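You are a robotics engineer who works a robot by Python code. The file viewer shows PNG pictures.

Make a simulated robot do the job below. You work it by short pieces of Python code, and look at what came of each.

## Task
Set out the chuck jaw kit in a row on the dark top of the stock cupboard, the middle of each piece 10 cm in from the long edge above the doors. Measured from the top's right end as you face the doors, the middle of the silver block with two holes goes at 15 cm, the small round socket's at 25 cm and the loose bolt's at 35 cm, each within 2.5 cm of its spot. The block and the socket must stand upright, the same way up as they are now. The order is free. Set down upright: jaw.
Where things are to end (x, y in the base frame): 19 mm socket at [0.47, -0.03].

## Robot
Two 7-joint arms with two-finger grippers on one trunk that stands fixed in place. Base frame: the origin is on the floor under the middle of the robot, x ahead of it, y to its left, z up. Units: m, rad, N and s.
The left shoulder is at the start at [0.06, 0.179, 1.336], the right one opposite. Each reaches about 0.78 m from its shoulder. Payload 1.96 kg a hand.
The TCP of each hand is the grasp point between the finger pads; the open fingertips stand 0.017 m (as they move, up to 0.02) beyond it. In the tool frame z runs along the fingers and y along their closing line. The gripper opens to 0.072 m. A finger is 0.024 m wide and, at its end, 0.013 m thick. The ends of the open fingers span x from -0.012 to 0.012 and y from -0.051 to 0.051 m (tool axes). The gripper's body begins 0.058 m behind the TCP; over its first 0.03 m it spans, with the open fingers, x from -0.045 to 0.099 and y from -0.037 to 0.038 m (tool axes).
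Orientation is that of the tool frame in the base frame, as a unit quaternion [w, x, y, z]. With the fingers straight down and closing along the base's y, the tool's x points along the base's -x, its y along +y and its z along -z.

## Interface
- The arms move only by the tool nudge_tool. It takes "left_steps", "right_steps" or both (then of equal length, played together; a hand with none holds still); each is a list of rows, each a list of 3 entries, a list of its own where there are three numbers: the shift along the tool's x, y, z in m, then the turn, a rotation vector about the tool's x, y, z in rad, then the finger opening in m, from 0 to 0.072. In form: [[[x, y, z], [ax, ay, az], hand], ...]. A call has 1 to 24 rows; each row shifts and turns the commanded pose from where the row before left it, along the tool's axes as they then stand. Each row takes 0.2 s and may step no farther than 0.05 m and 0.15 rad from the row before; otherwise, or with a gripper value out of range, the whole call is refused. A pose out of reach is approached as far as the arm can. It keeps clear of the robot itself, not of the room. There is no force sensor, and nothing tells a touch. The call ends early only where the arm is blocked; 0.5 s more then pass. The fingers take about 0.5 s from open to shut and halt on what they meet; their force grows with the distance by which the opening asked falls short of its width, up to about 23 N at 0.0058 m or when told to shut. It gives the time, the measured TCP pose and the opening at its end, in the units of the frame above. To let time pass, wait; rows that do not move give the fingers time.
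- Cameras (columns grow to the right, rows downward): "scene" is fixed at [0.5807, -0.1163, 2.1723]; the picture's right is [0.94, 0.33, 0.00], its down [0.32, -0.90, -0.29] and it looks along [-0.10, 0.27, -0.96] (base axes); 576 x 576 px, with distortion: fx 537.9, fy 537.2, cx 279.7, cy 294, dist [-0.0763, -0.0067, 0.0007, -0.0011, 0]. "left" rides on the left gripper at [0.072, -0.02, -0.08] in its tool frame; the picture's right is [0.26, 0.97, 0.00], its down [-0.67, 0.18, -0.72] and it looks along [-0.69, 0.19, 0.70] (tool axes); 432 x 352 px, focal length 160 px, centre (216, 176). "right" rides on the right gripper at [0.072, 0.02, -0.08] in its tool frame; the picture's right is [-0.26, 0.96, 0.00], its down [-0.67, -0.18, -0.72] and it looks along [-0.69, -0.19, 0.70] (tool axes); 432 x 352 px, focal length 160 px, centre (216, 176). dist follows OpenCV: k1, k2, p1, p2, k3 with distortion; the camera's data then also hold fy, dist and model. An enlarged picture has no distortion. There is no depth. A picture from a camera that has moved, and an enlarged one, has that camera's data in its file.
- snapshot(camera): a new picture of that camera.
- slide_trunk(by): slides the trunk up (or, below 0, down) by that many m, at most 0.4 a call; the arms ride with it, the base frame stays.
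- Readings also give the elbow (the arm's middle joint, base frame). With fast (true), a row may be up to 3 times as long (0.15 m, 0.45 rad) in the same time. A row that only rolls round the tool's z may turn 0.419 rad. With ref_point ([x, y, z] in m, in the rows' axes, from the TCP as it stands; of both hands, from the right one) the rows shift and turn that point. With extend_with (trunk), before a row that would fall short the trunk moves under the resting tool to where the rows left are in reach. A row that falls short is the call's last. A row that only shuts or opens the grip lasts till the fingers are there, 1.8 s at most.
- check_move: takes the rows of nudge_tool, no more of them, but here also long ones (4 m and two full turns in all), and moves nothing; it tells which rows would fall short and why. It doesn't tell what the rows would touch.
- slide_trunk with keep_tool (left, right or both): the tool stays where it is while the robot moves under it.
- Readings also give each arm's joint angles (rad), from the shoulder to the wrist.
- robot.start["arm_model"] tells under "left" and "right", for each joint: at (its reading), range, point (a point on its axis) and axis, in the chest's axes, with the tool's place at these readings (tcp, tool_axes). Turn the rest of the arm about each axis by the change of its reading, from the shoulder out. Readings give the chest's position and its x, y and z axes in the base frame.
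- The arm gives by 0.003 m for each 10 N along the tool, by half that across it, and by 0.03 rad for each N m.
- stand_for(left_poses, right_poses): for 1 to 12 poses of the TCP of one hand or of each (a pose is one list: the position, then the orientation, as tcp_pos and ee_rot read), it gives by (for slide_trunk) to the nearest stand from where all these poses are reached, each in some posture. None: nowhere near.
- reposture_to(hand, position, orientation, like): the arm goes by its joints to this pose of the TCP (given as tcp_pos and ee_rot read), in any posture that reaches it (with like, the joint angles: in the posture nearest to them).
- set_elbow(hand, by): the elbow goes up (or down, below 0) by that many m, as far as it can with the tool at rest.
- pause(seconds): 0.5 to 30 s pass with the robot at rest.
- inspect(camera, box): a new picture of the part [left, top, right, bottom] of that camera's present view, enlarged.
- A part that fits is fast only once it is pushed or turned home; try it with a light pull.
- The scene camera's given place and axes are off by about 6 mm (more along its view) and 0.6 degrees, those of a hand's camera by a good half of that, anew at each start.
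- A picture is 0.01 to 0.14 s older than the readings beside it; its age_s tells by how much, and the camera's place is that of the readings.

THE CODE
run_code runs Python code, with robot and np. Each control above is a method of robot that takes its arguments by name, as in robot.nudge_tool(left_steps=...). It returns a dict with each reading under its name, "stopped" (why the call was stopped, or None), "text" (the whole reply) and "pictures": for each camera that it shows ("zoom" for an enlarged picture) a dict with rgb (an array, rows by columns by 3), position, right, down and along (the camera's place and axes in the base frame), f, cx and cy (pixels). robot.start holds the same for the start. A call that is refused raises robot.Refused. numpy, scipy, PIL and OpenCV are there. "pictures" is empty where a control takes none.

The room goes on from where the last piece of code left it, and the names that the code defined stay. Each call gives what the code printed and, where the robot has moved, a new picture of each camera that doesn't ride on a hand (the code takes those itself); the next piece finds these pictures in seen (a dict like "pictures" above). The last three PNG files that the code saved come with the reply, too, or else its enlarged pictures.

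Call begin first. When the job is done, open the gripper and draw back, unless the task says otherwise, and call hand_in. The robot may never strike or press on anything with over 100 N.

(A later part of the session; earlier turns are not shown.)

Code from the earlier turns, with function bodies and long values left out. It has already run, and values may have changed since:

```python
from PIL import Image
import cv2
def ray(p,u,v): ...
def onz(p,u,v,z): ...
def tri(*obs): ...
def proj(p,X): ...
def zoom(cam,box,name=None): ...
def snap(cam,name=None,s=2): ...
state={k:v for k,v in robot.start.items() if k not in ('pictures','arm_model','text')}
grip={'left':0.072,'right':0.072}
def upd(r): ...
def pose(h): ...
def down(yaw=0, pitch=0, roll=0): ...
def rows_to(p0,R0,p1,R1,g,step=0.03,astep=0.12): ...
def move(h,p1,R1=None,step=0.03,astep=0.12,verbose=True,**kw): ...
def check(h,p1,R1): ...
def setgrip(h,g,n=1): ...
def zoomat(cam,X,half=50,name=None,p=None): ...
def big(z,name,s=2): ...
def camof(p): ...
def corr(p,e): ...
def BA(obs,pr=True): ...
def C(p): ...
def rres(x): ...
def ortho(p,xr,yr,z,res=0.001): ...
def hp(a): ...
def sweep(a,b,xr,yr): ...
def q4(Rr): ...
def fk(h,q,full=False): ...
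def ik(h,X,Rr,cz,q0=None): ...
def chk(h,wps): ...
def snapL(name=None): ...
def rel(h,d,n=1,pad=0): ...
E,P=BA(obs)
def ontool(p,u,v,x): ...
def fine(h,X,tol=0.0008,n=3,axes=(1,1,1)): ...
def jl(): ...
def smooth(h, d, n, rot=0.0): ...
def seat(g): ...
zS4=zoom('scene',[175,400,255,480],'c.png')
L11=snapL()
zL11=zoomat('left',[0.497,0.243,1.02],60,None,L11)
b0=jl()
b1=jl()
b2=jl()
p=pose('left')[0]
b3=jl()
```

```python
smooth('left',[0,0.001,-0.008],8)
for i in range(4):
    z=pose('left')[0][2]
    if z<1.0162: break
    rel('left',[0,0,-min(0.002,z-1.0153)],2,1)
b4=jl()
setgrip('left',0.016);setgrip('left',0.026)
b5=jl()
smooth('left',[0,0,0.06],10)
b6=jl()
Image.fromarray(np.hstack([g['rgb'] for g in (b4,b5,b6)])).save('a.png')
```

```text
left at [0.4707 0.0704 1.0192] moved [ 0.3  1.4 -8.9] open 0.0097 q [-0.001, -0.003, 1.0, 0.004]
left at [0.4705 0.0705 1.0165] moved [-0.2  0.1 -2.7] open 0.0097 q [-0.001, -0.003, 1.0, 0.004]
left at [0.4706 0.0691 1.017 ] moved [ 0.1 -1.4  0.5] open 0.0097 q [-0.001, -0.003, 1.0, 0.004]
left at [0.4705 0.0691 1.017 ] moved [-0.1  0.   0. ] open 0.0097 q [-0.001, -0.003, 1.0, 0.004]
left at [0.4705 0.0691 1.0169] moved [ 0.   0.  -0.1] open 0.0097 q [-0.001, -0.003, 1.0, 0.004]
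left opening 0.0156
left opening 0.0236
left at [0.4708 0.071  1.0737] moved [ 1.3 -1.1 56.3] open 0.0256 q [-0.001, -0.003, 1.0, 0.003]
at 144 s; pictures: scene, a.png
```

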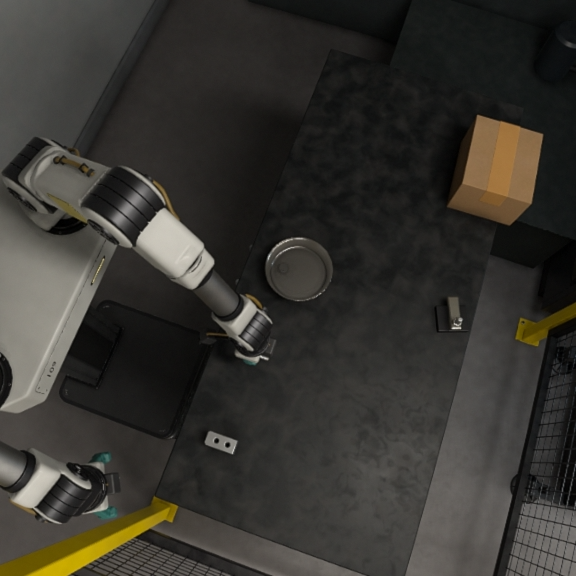

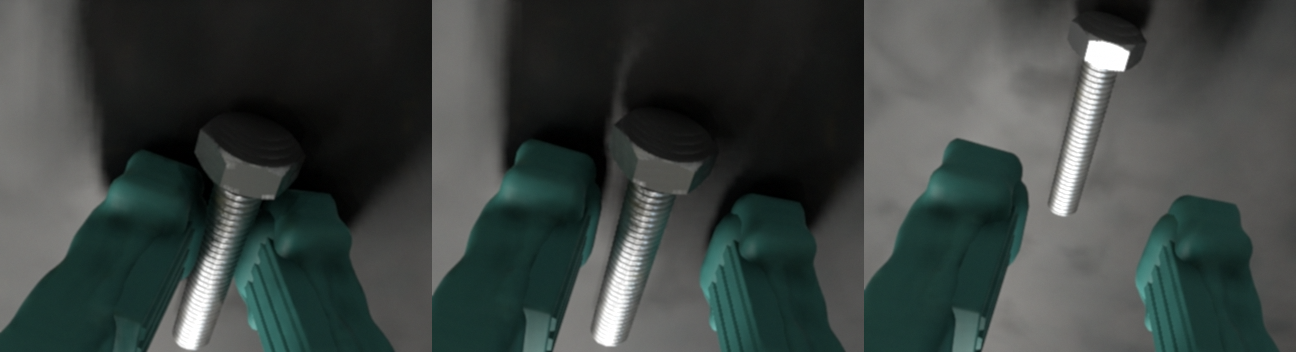

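```python
grip['left']=0.037
RS=down(yaw=7)
r=move('left',[0.468,0.12,1.115],down(yaw=2),step=0.02)
r=move('left',[0.4652,0.273,1.115],RS,step=0.02)
L13=snapL()
zL13=zoomat('left',[0.465,0.273,1.02],36,None,L13);zL13['cam']='left';big(zL13,'a.png')
print(proj(C(zL13),P['ST'])*2)
zS5=zoom('scene',[215,320,285,390],'b.png')
```

```text
left at [0.4689 0.1192 1.1134] err mm [ 0.9 -0.8 -1.6] rot err [ 0.1  0.  -0.3] open 0.0367 t 145.1
left at [0.4652 0.2746 1.1155] err mm [0.  1.6 0.5] rot err [-0.3 -0.  -0. ] open 0.0367 t 147.3
[408.0454 339.0997]
at 147 s; pictures: scene, a.png, b.png
```

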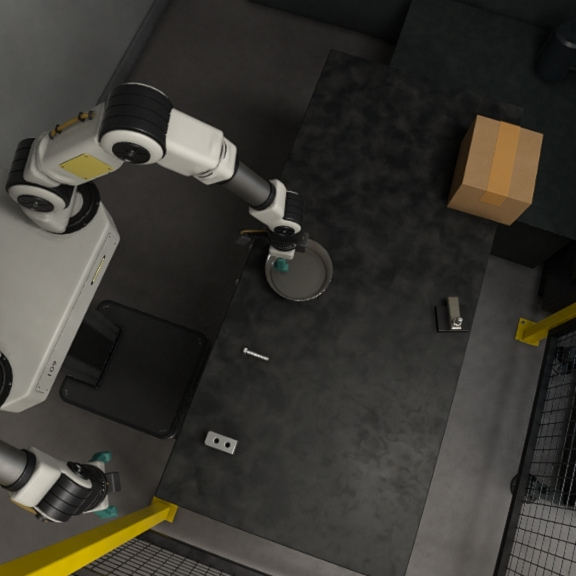

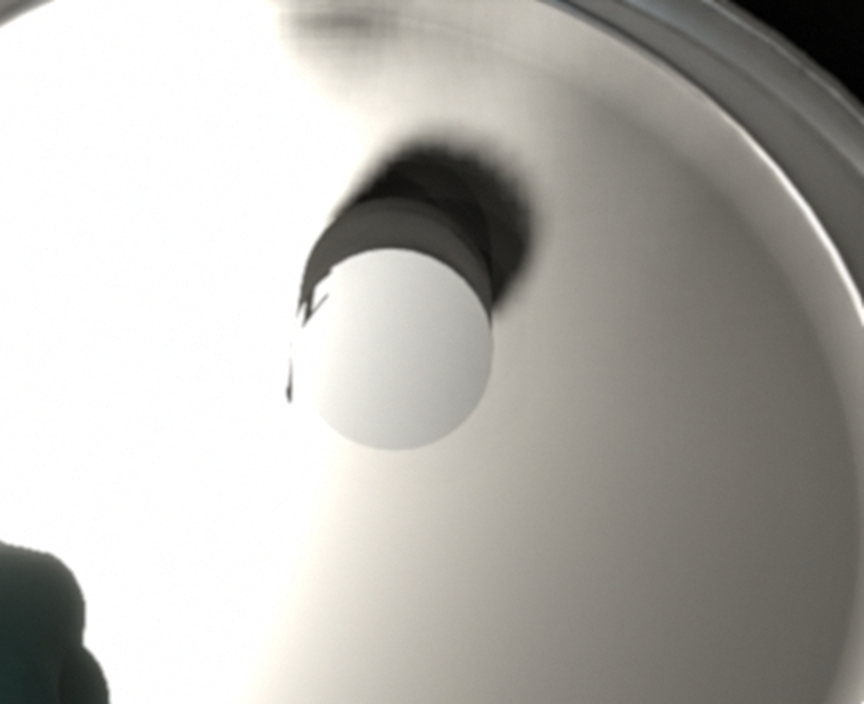

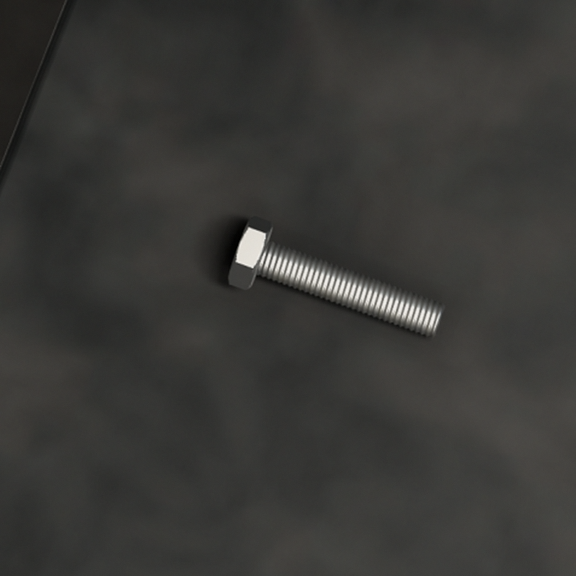

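```python
print(onz(C(zL13),197,174.5,1.022))
T=np.array([0.4657,0.2724])
for z,n in ((1.08,8),(1.055,8),(1.037,8)):
    p=pose('left')[0]
    smooth('left',[(T[0]-p[0])*0.5,(T[1]-p[1])*0.5,z-p[2]],n)
L14=snapL()
zL14=zoomat('left',[0.465,0.273,1.025],60,None,L14);zL14['cam']='left';big(zL14,'a.png')
print(proj(C(zL14),[T[0],T[1],1.022])*2)
```

```text
[0.4666 0.2722 1.022 ]
left at [0.4658 0.2728 1.0788] moved [  0.6  -1.8 -36.7] open 0.0367 q [0.0, -0.06, 0.998, -0.003]
left at [0.4656 0.2725 1.0558] moved [ -0.2  -0.3 -23. ] open 0.0367 q [0.0, -0.06, 0.998, -0.003]
left at [0.4643 0.2733 1.0378] moved [ -1.3   0.8 -18. ] open 0.0367 q [0.0, -0.06, 0.998, -0.003]
[406.9943 308.9768]
at 153 s; pictures: scene, a.png
```

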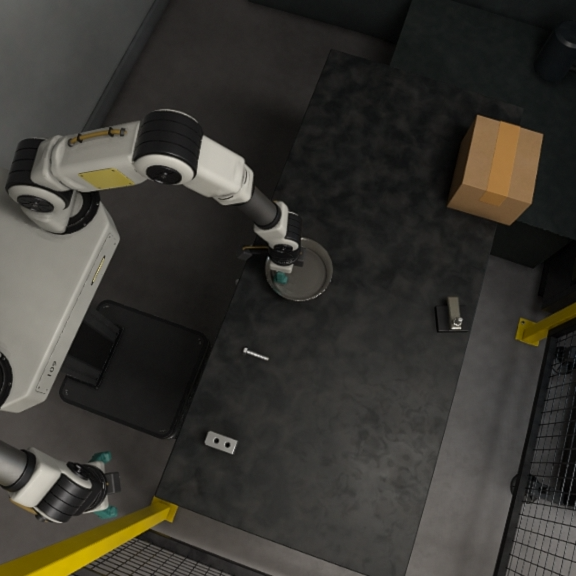

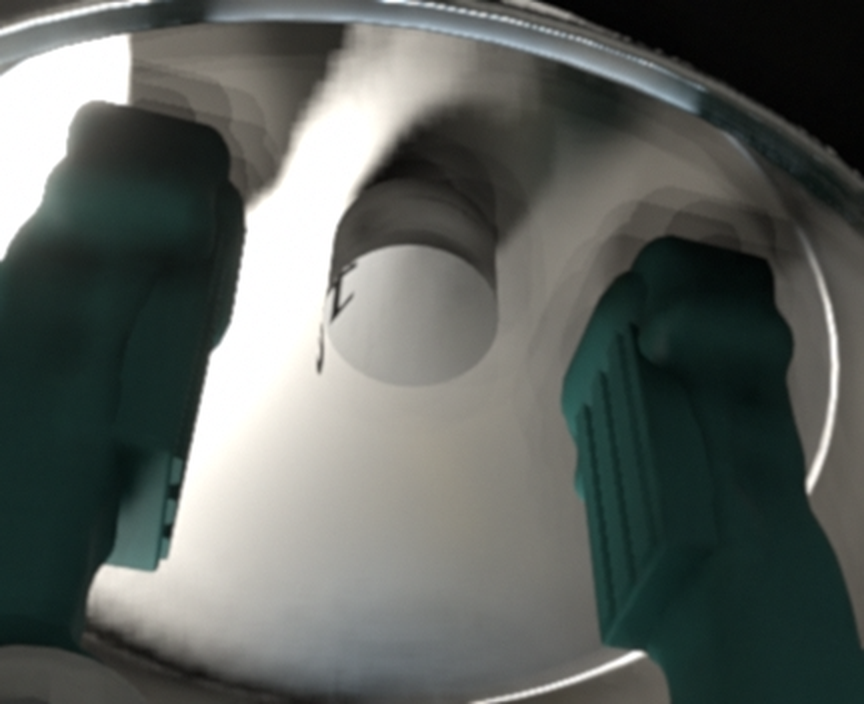

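```python
rel('left',[0.001,-0.0002,-0.0062],5,1)
s0=jl()
for g in (0.031,0.026,0.021,0.016):
    setgrip('left',g)
setgrip('left',0.0)
print(pose('left')[0]); zgripS=pose('left')[0][2]
s1=jl()
Image.fromarray(np.hstack([g['rgb'] for g in (s0,s1)])).save('a.png')
```

```text
left at [0.4661 0.2724 1.0302] moved [ 1.8 -0.9 -7.6] open 0.0367 q [0.001, -0.06, 0.998, -0.003]
left opening 0.0308
left opening 0.0255
left opening 0.0213
left opening 0.0182
left opening 0.0182
[0.4654 0.2713 1.0319]
at 158 s; pictures: scene, a.png
```

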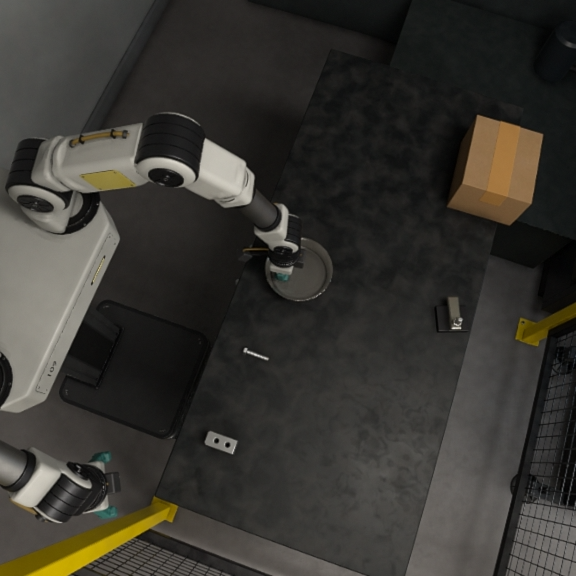

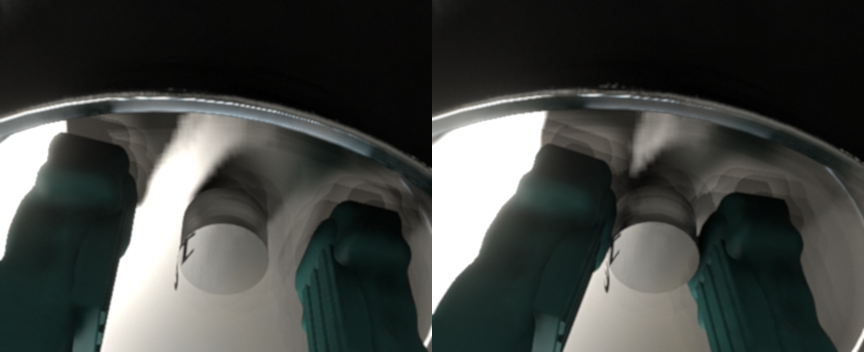

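```python
smooth('left',[0,0,0.009],8)
s2=jl()
upd(robot.pause(seconds=1.5))
s3=jl();print(state['left_opening'])
Image.fromarray(np.hstack([g['rgb'] for g in (s1,s2,s3)])).save('a.png')
z=zoom('left',[185,120,245,175]);big(z,'b.png')
```

```text
left at [0.4665 0.2715 1.0409] moved [1.1 0.2 9. ] open 0.0182 q [0.0, -0.06, 0.998, -0.001]
0.0182
at 161 s; pictures: scene, a.png, b.png
```

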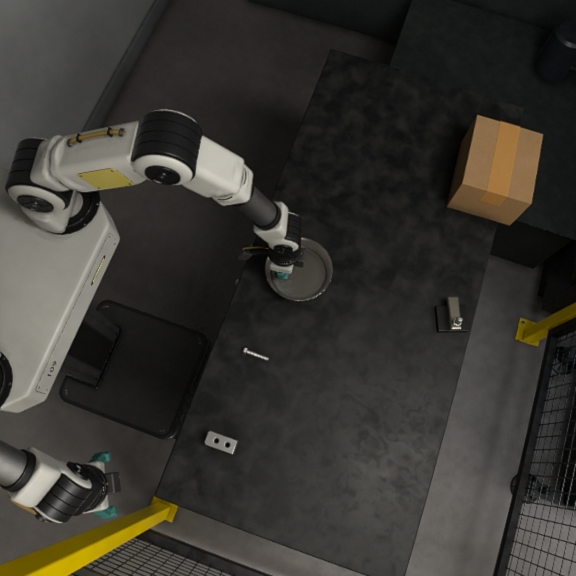

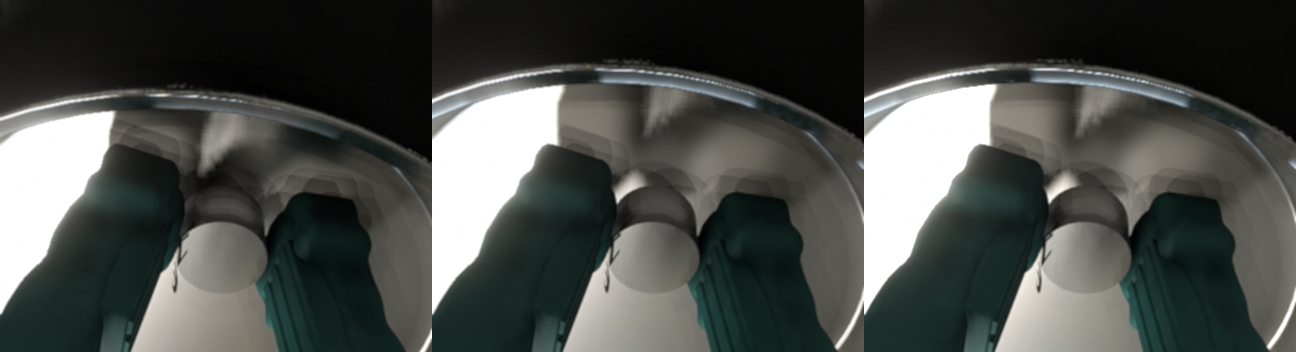

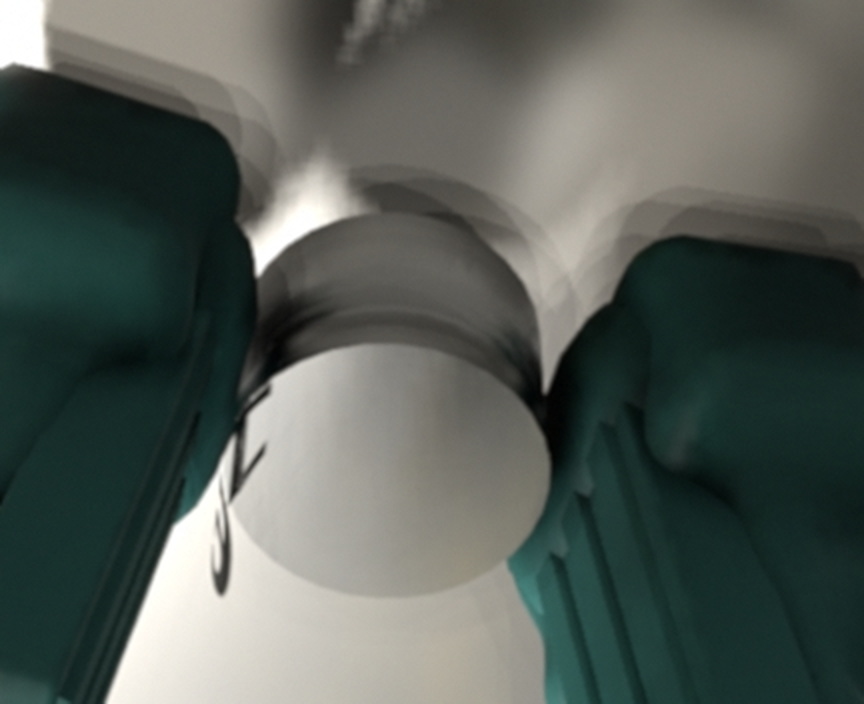

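```python
smooth('left',[0,0,0.029],14)
smooth('left',[0.002,-0.06,0],18)
smooth('left',[0.002,-0.06,0],18)
s4=jl()
if state['left_opening']>0.015:
    smooth('left',[0.001,-0.08,-0.02],22,rot=-3.5)
    s5=jl()
    p=pose('left')[0]
    smooth('left',[0.472-p[0],-0.03-p[1],1.040-p[2]],24,rot=-3.5)
    s6=jl()
    Image.fromarray(np.hstack([g['rgb'] for g in (s4,s5,s6)])).save('a.png')
```

```text
left at [0.4652 0.2718 1.0706] moved [-1.3  0.2 29.8] open 0.0182 q [0.0, -0.06, 0.998, -0.001]
left at [0.4677 0.2123 1.0702] moved [  2.5 -59.5  -0.4] open 0.0182 q [0.0, -0.06, 0.998, -0.001]
left at [0.4688 0.1505 1.0694] moved [  1.1 -61.8  -0.8] open 0.0182 q [0.0, -0.06, 0.998, -0.001]
left at [0.4703 0.0724 1.0496] moved [  1.5 -78.1 -19.8] open 0.0182 q [0.002, -0.03, 1.0, 0.0]
left at [ 0.4723 -0.0304  1.0398] moved [   2.  -102.8   -9.8] open 0.0182 q [0.001, -0.001, 1.0, -0.002]
at 182 s; pictures: scene, a.png
```

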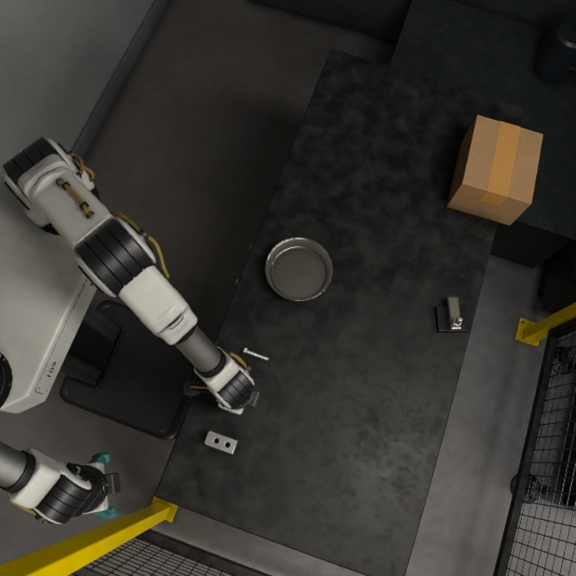

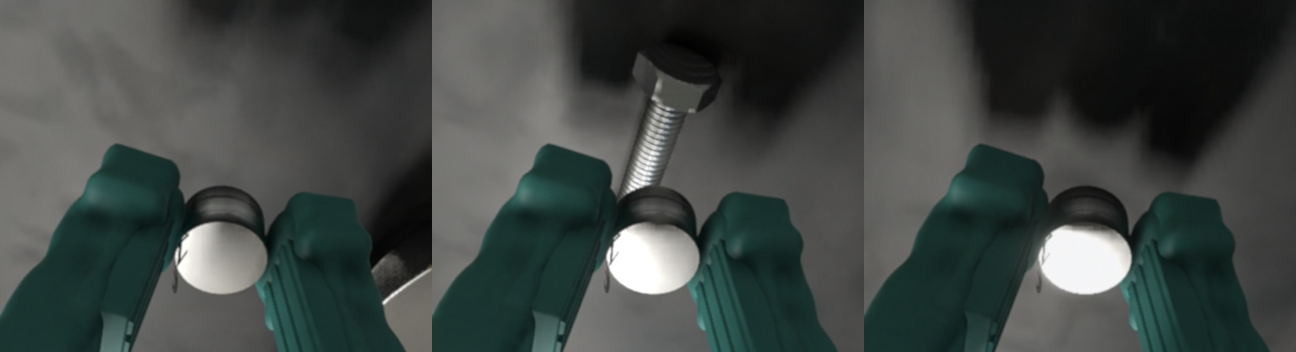

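```python
smooth('left',[0,0,-0.017],12)
ims=[]
for i in range(4):
    z=pose('left')[0][2]
    if z<1.0188: break
    rel('left',[0,0,-0.0015],2,1);ims.append(jl())
    if i>0 and z-pose('left')[0][2]<0.0004 and z<1.0205: break
s7=jl()
Image.fromarray(np.hstack([g['rgb'] for g in (s6,s7)])).save('a.png')
```

```text
left at [ 0.4721 -0.0308  1.0232] moved [ -0.2  -0.4 -16.6] open 0.0182 q [0.0, -0.001, 1.0, -0.001]
left at [ 0.4731 -0.0304  1.0232] moved [1.  0.4 0. ] open 0.0182 q [0.0, -0.001, 1.0, -0.001]
left at [ 0.4728 -0.0317  1.021 ] moved [-0.3 -1.3 -2.2] open 0.0182 q [0.0, -0.001, 1.0, -0.002]
left at [ 0.4734 -0.0312  1.0192] moved [ 0.6  0.5 -1.8] open 0.0182 q [0.0, -0.001, 1.0, -0.001]
left at [ 0.4731 -0.0295  1.0181] moved [-0.3  1.7 -1.1] open 0.0182 q [0.0, -0.001, 1.0, -0.001]
at 187 s; pictures: scene, a.png
```

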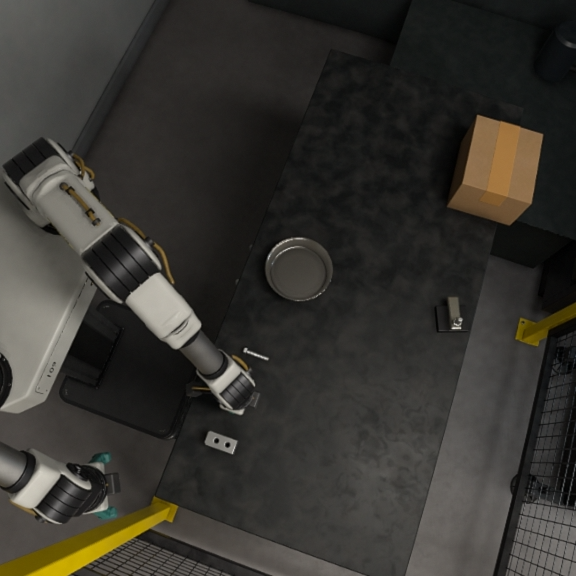

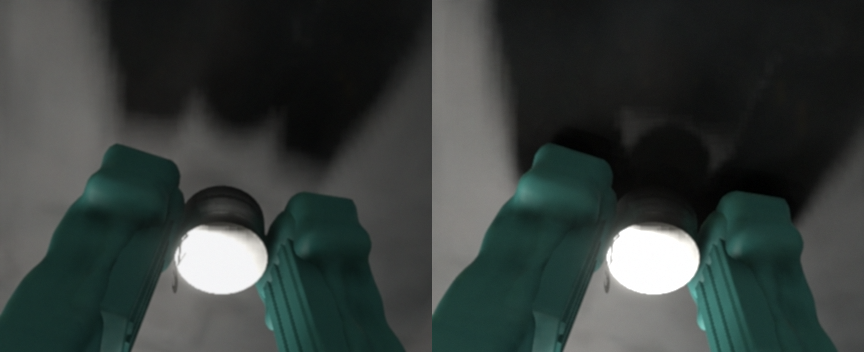

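```python
rel('left',[0,0,-0.0006],1,1)
for g in (0.016,0.022,0.030,0.042): setgrip('left',g)
s8=jl()
smooth('left',[0,0,0.04],10)
s9=jl()
smooth('left',[0,0,0.05],8)
Image.fromarray(np.hstack([g['rgb'] for g in (s7,s8,s9)])).save('a.png')
L15=snapL('b.png')
```

```text
left at [ 0.4727 -0.0287  1.0172] moved [-0.4  0.8 -0.9] open 0.0182 q [0.0, -0.001, 1.0, -0.001]
left opening 0.0182
left opening 0.022
left opening 0.03
left opening 0.042
left at [ 0.4723 -0.0312  1.0572] moved [-0.2 -1.  41.1] open 0.042 q [0.001, -0.001, 1.0, 0.001]
left at [ 0.4735 -0.03    1.1072] moved [ 1.2  1.2 50. ] open 0.042 q [0.001, -0.001, 1.0, 0.001]
at 195 s; pictures: scene, a.png, b.png
```

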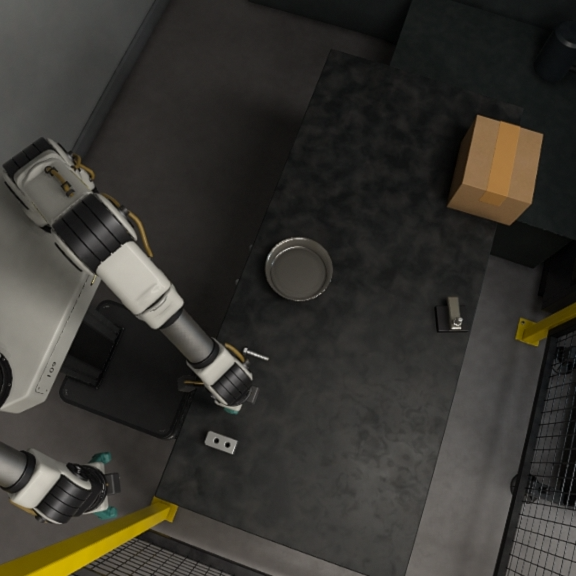

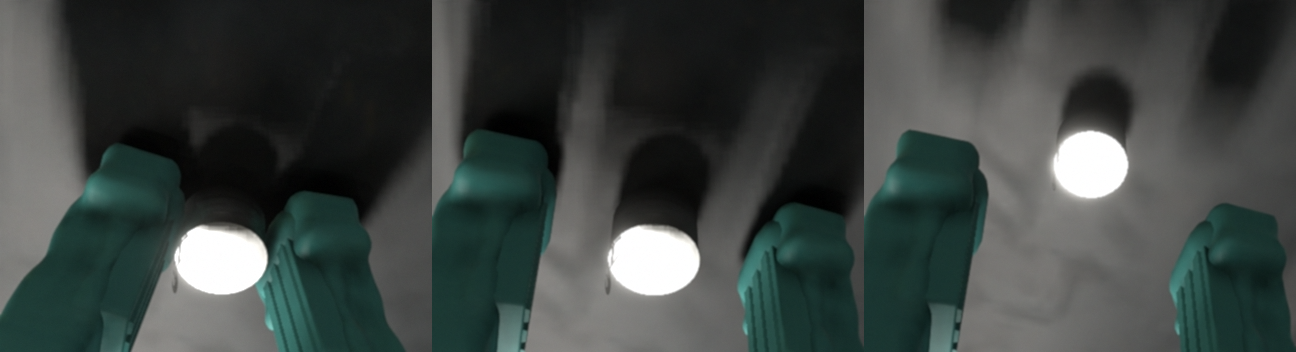

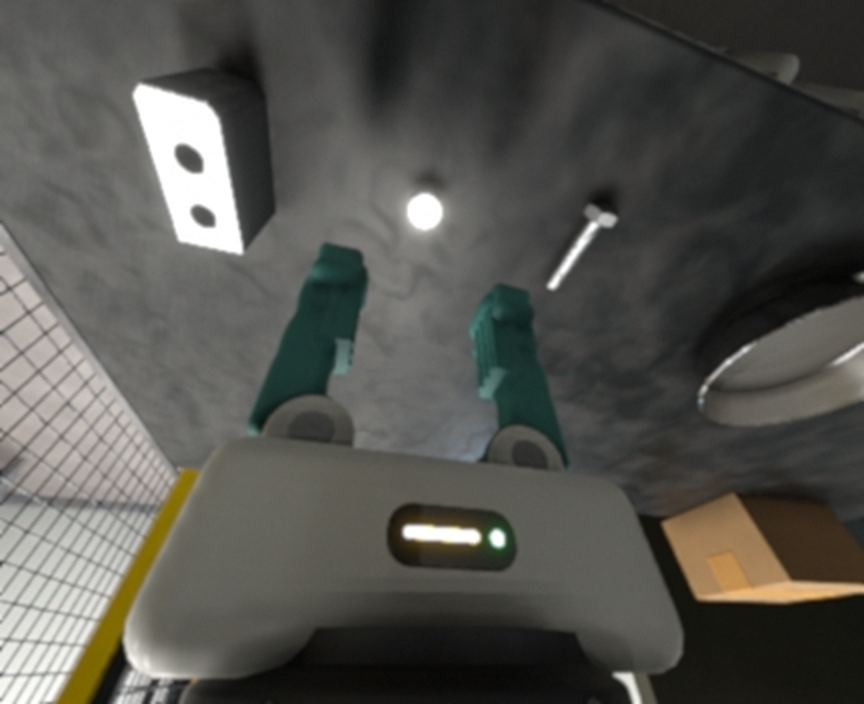

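```python
grip['left']=0.072
r=move('left',[0.42,0.08,1.16],down(),step=0.025)
r=move('left',[0.29,0.38,1.22],down(),step=0.03)
upd(robot.pause(seconds=2))
zE=zoom('scene',[135,325,315,505],'a.png')
o=ortho(zE,(0.35,0.56),(-0.30,0.14),0.996,0.0005).copy()
def px(x,y): return int((0.14-y)/0.0005),int((0.56-x)/0.0005)
for y in (-0.129,-0.029,0.071): cv2.circle(o,px(0.476,y),50,(0,255,0),1)
cv2.line(o,px(0.376,0.14),px(0.376,-0.279),(255,0,0),1);cv2.line(o,px(0.56,-0.279),px(0.376,-0.279),(255,0,0),1)
Image.fromarray(o).save('b.png')
zE2=zoom('scene',[210,372,266,428],'c.png')
print('jaw',(onz(C(zS4),228,271,1.0455)+onz(C(zS4),428,338,1.0455))/2)
print('bolt',(onz(C(zS5),238,249,1.005)+onz(C(zS5),439,321,1.002))/2)
print('socket',onz(C(L15),212.5,105.5,1.009))
```

```text
left at [0.4184 0.0797 1.1596] err mm [-1.6 -0.3 -0.4] rot err [-0.3  0.  -0.3] open 0.0723 t 197.1
left at [0.2895 0.3812 1.2218] err mm [-0.5  1.2  1.8] rot err [0.1 0.1 0.1] open 0.0723 t 200.4
jaw [ 0.4715 -0.1304  1.0455]
bolt [0.4742 0.0691 1.0035]
socket [ 0.4725 -0.0304  1.009 ]
at 202 s; pictures: scene, a.png, b.png, c.png
```

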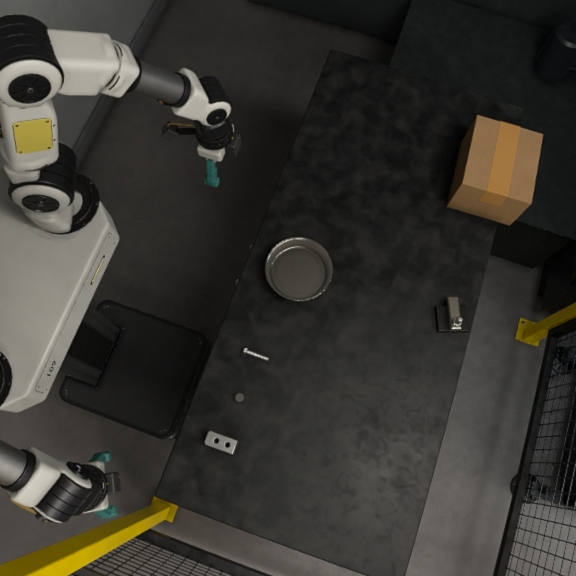

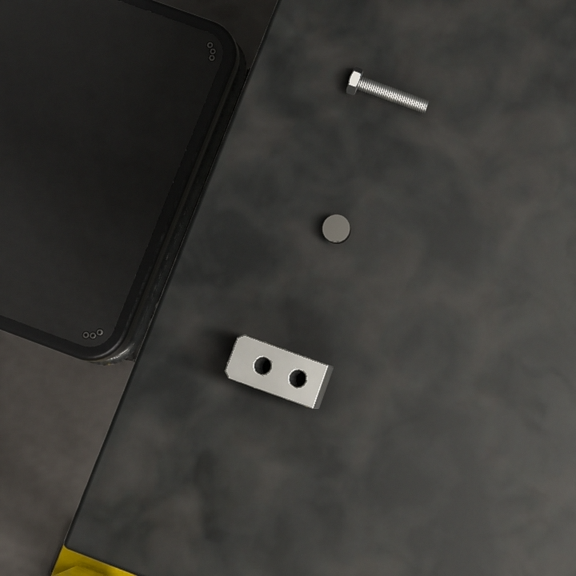

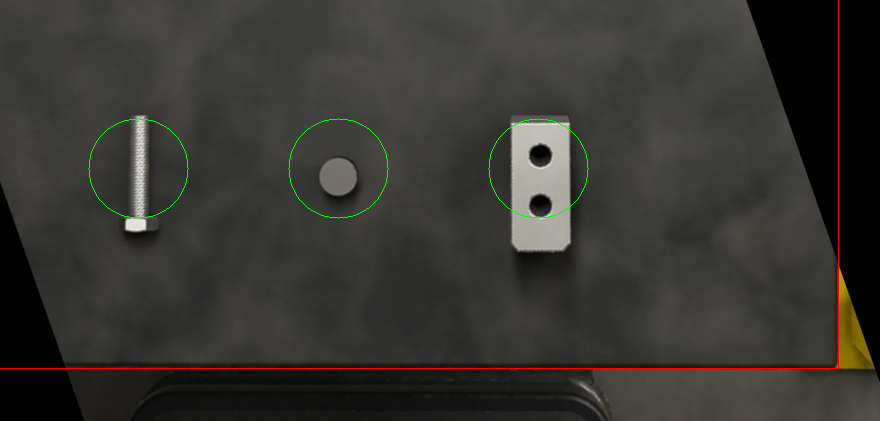

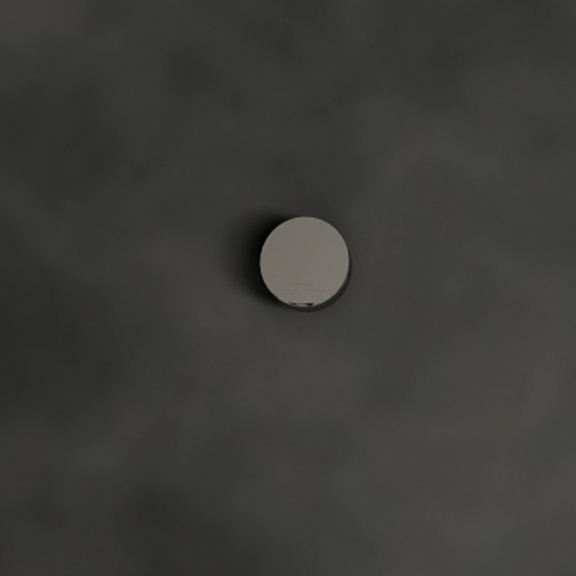

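Request:
hand_in()

```text
Handed in.
```

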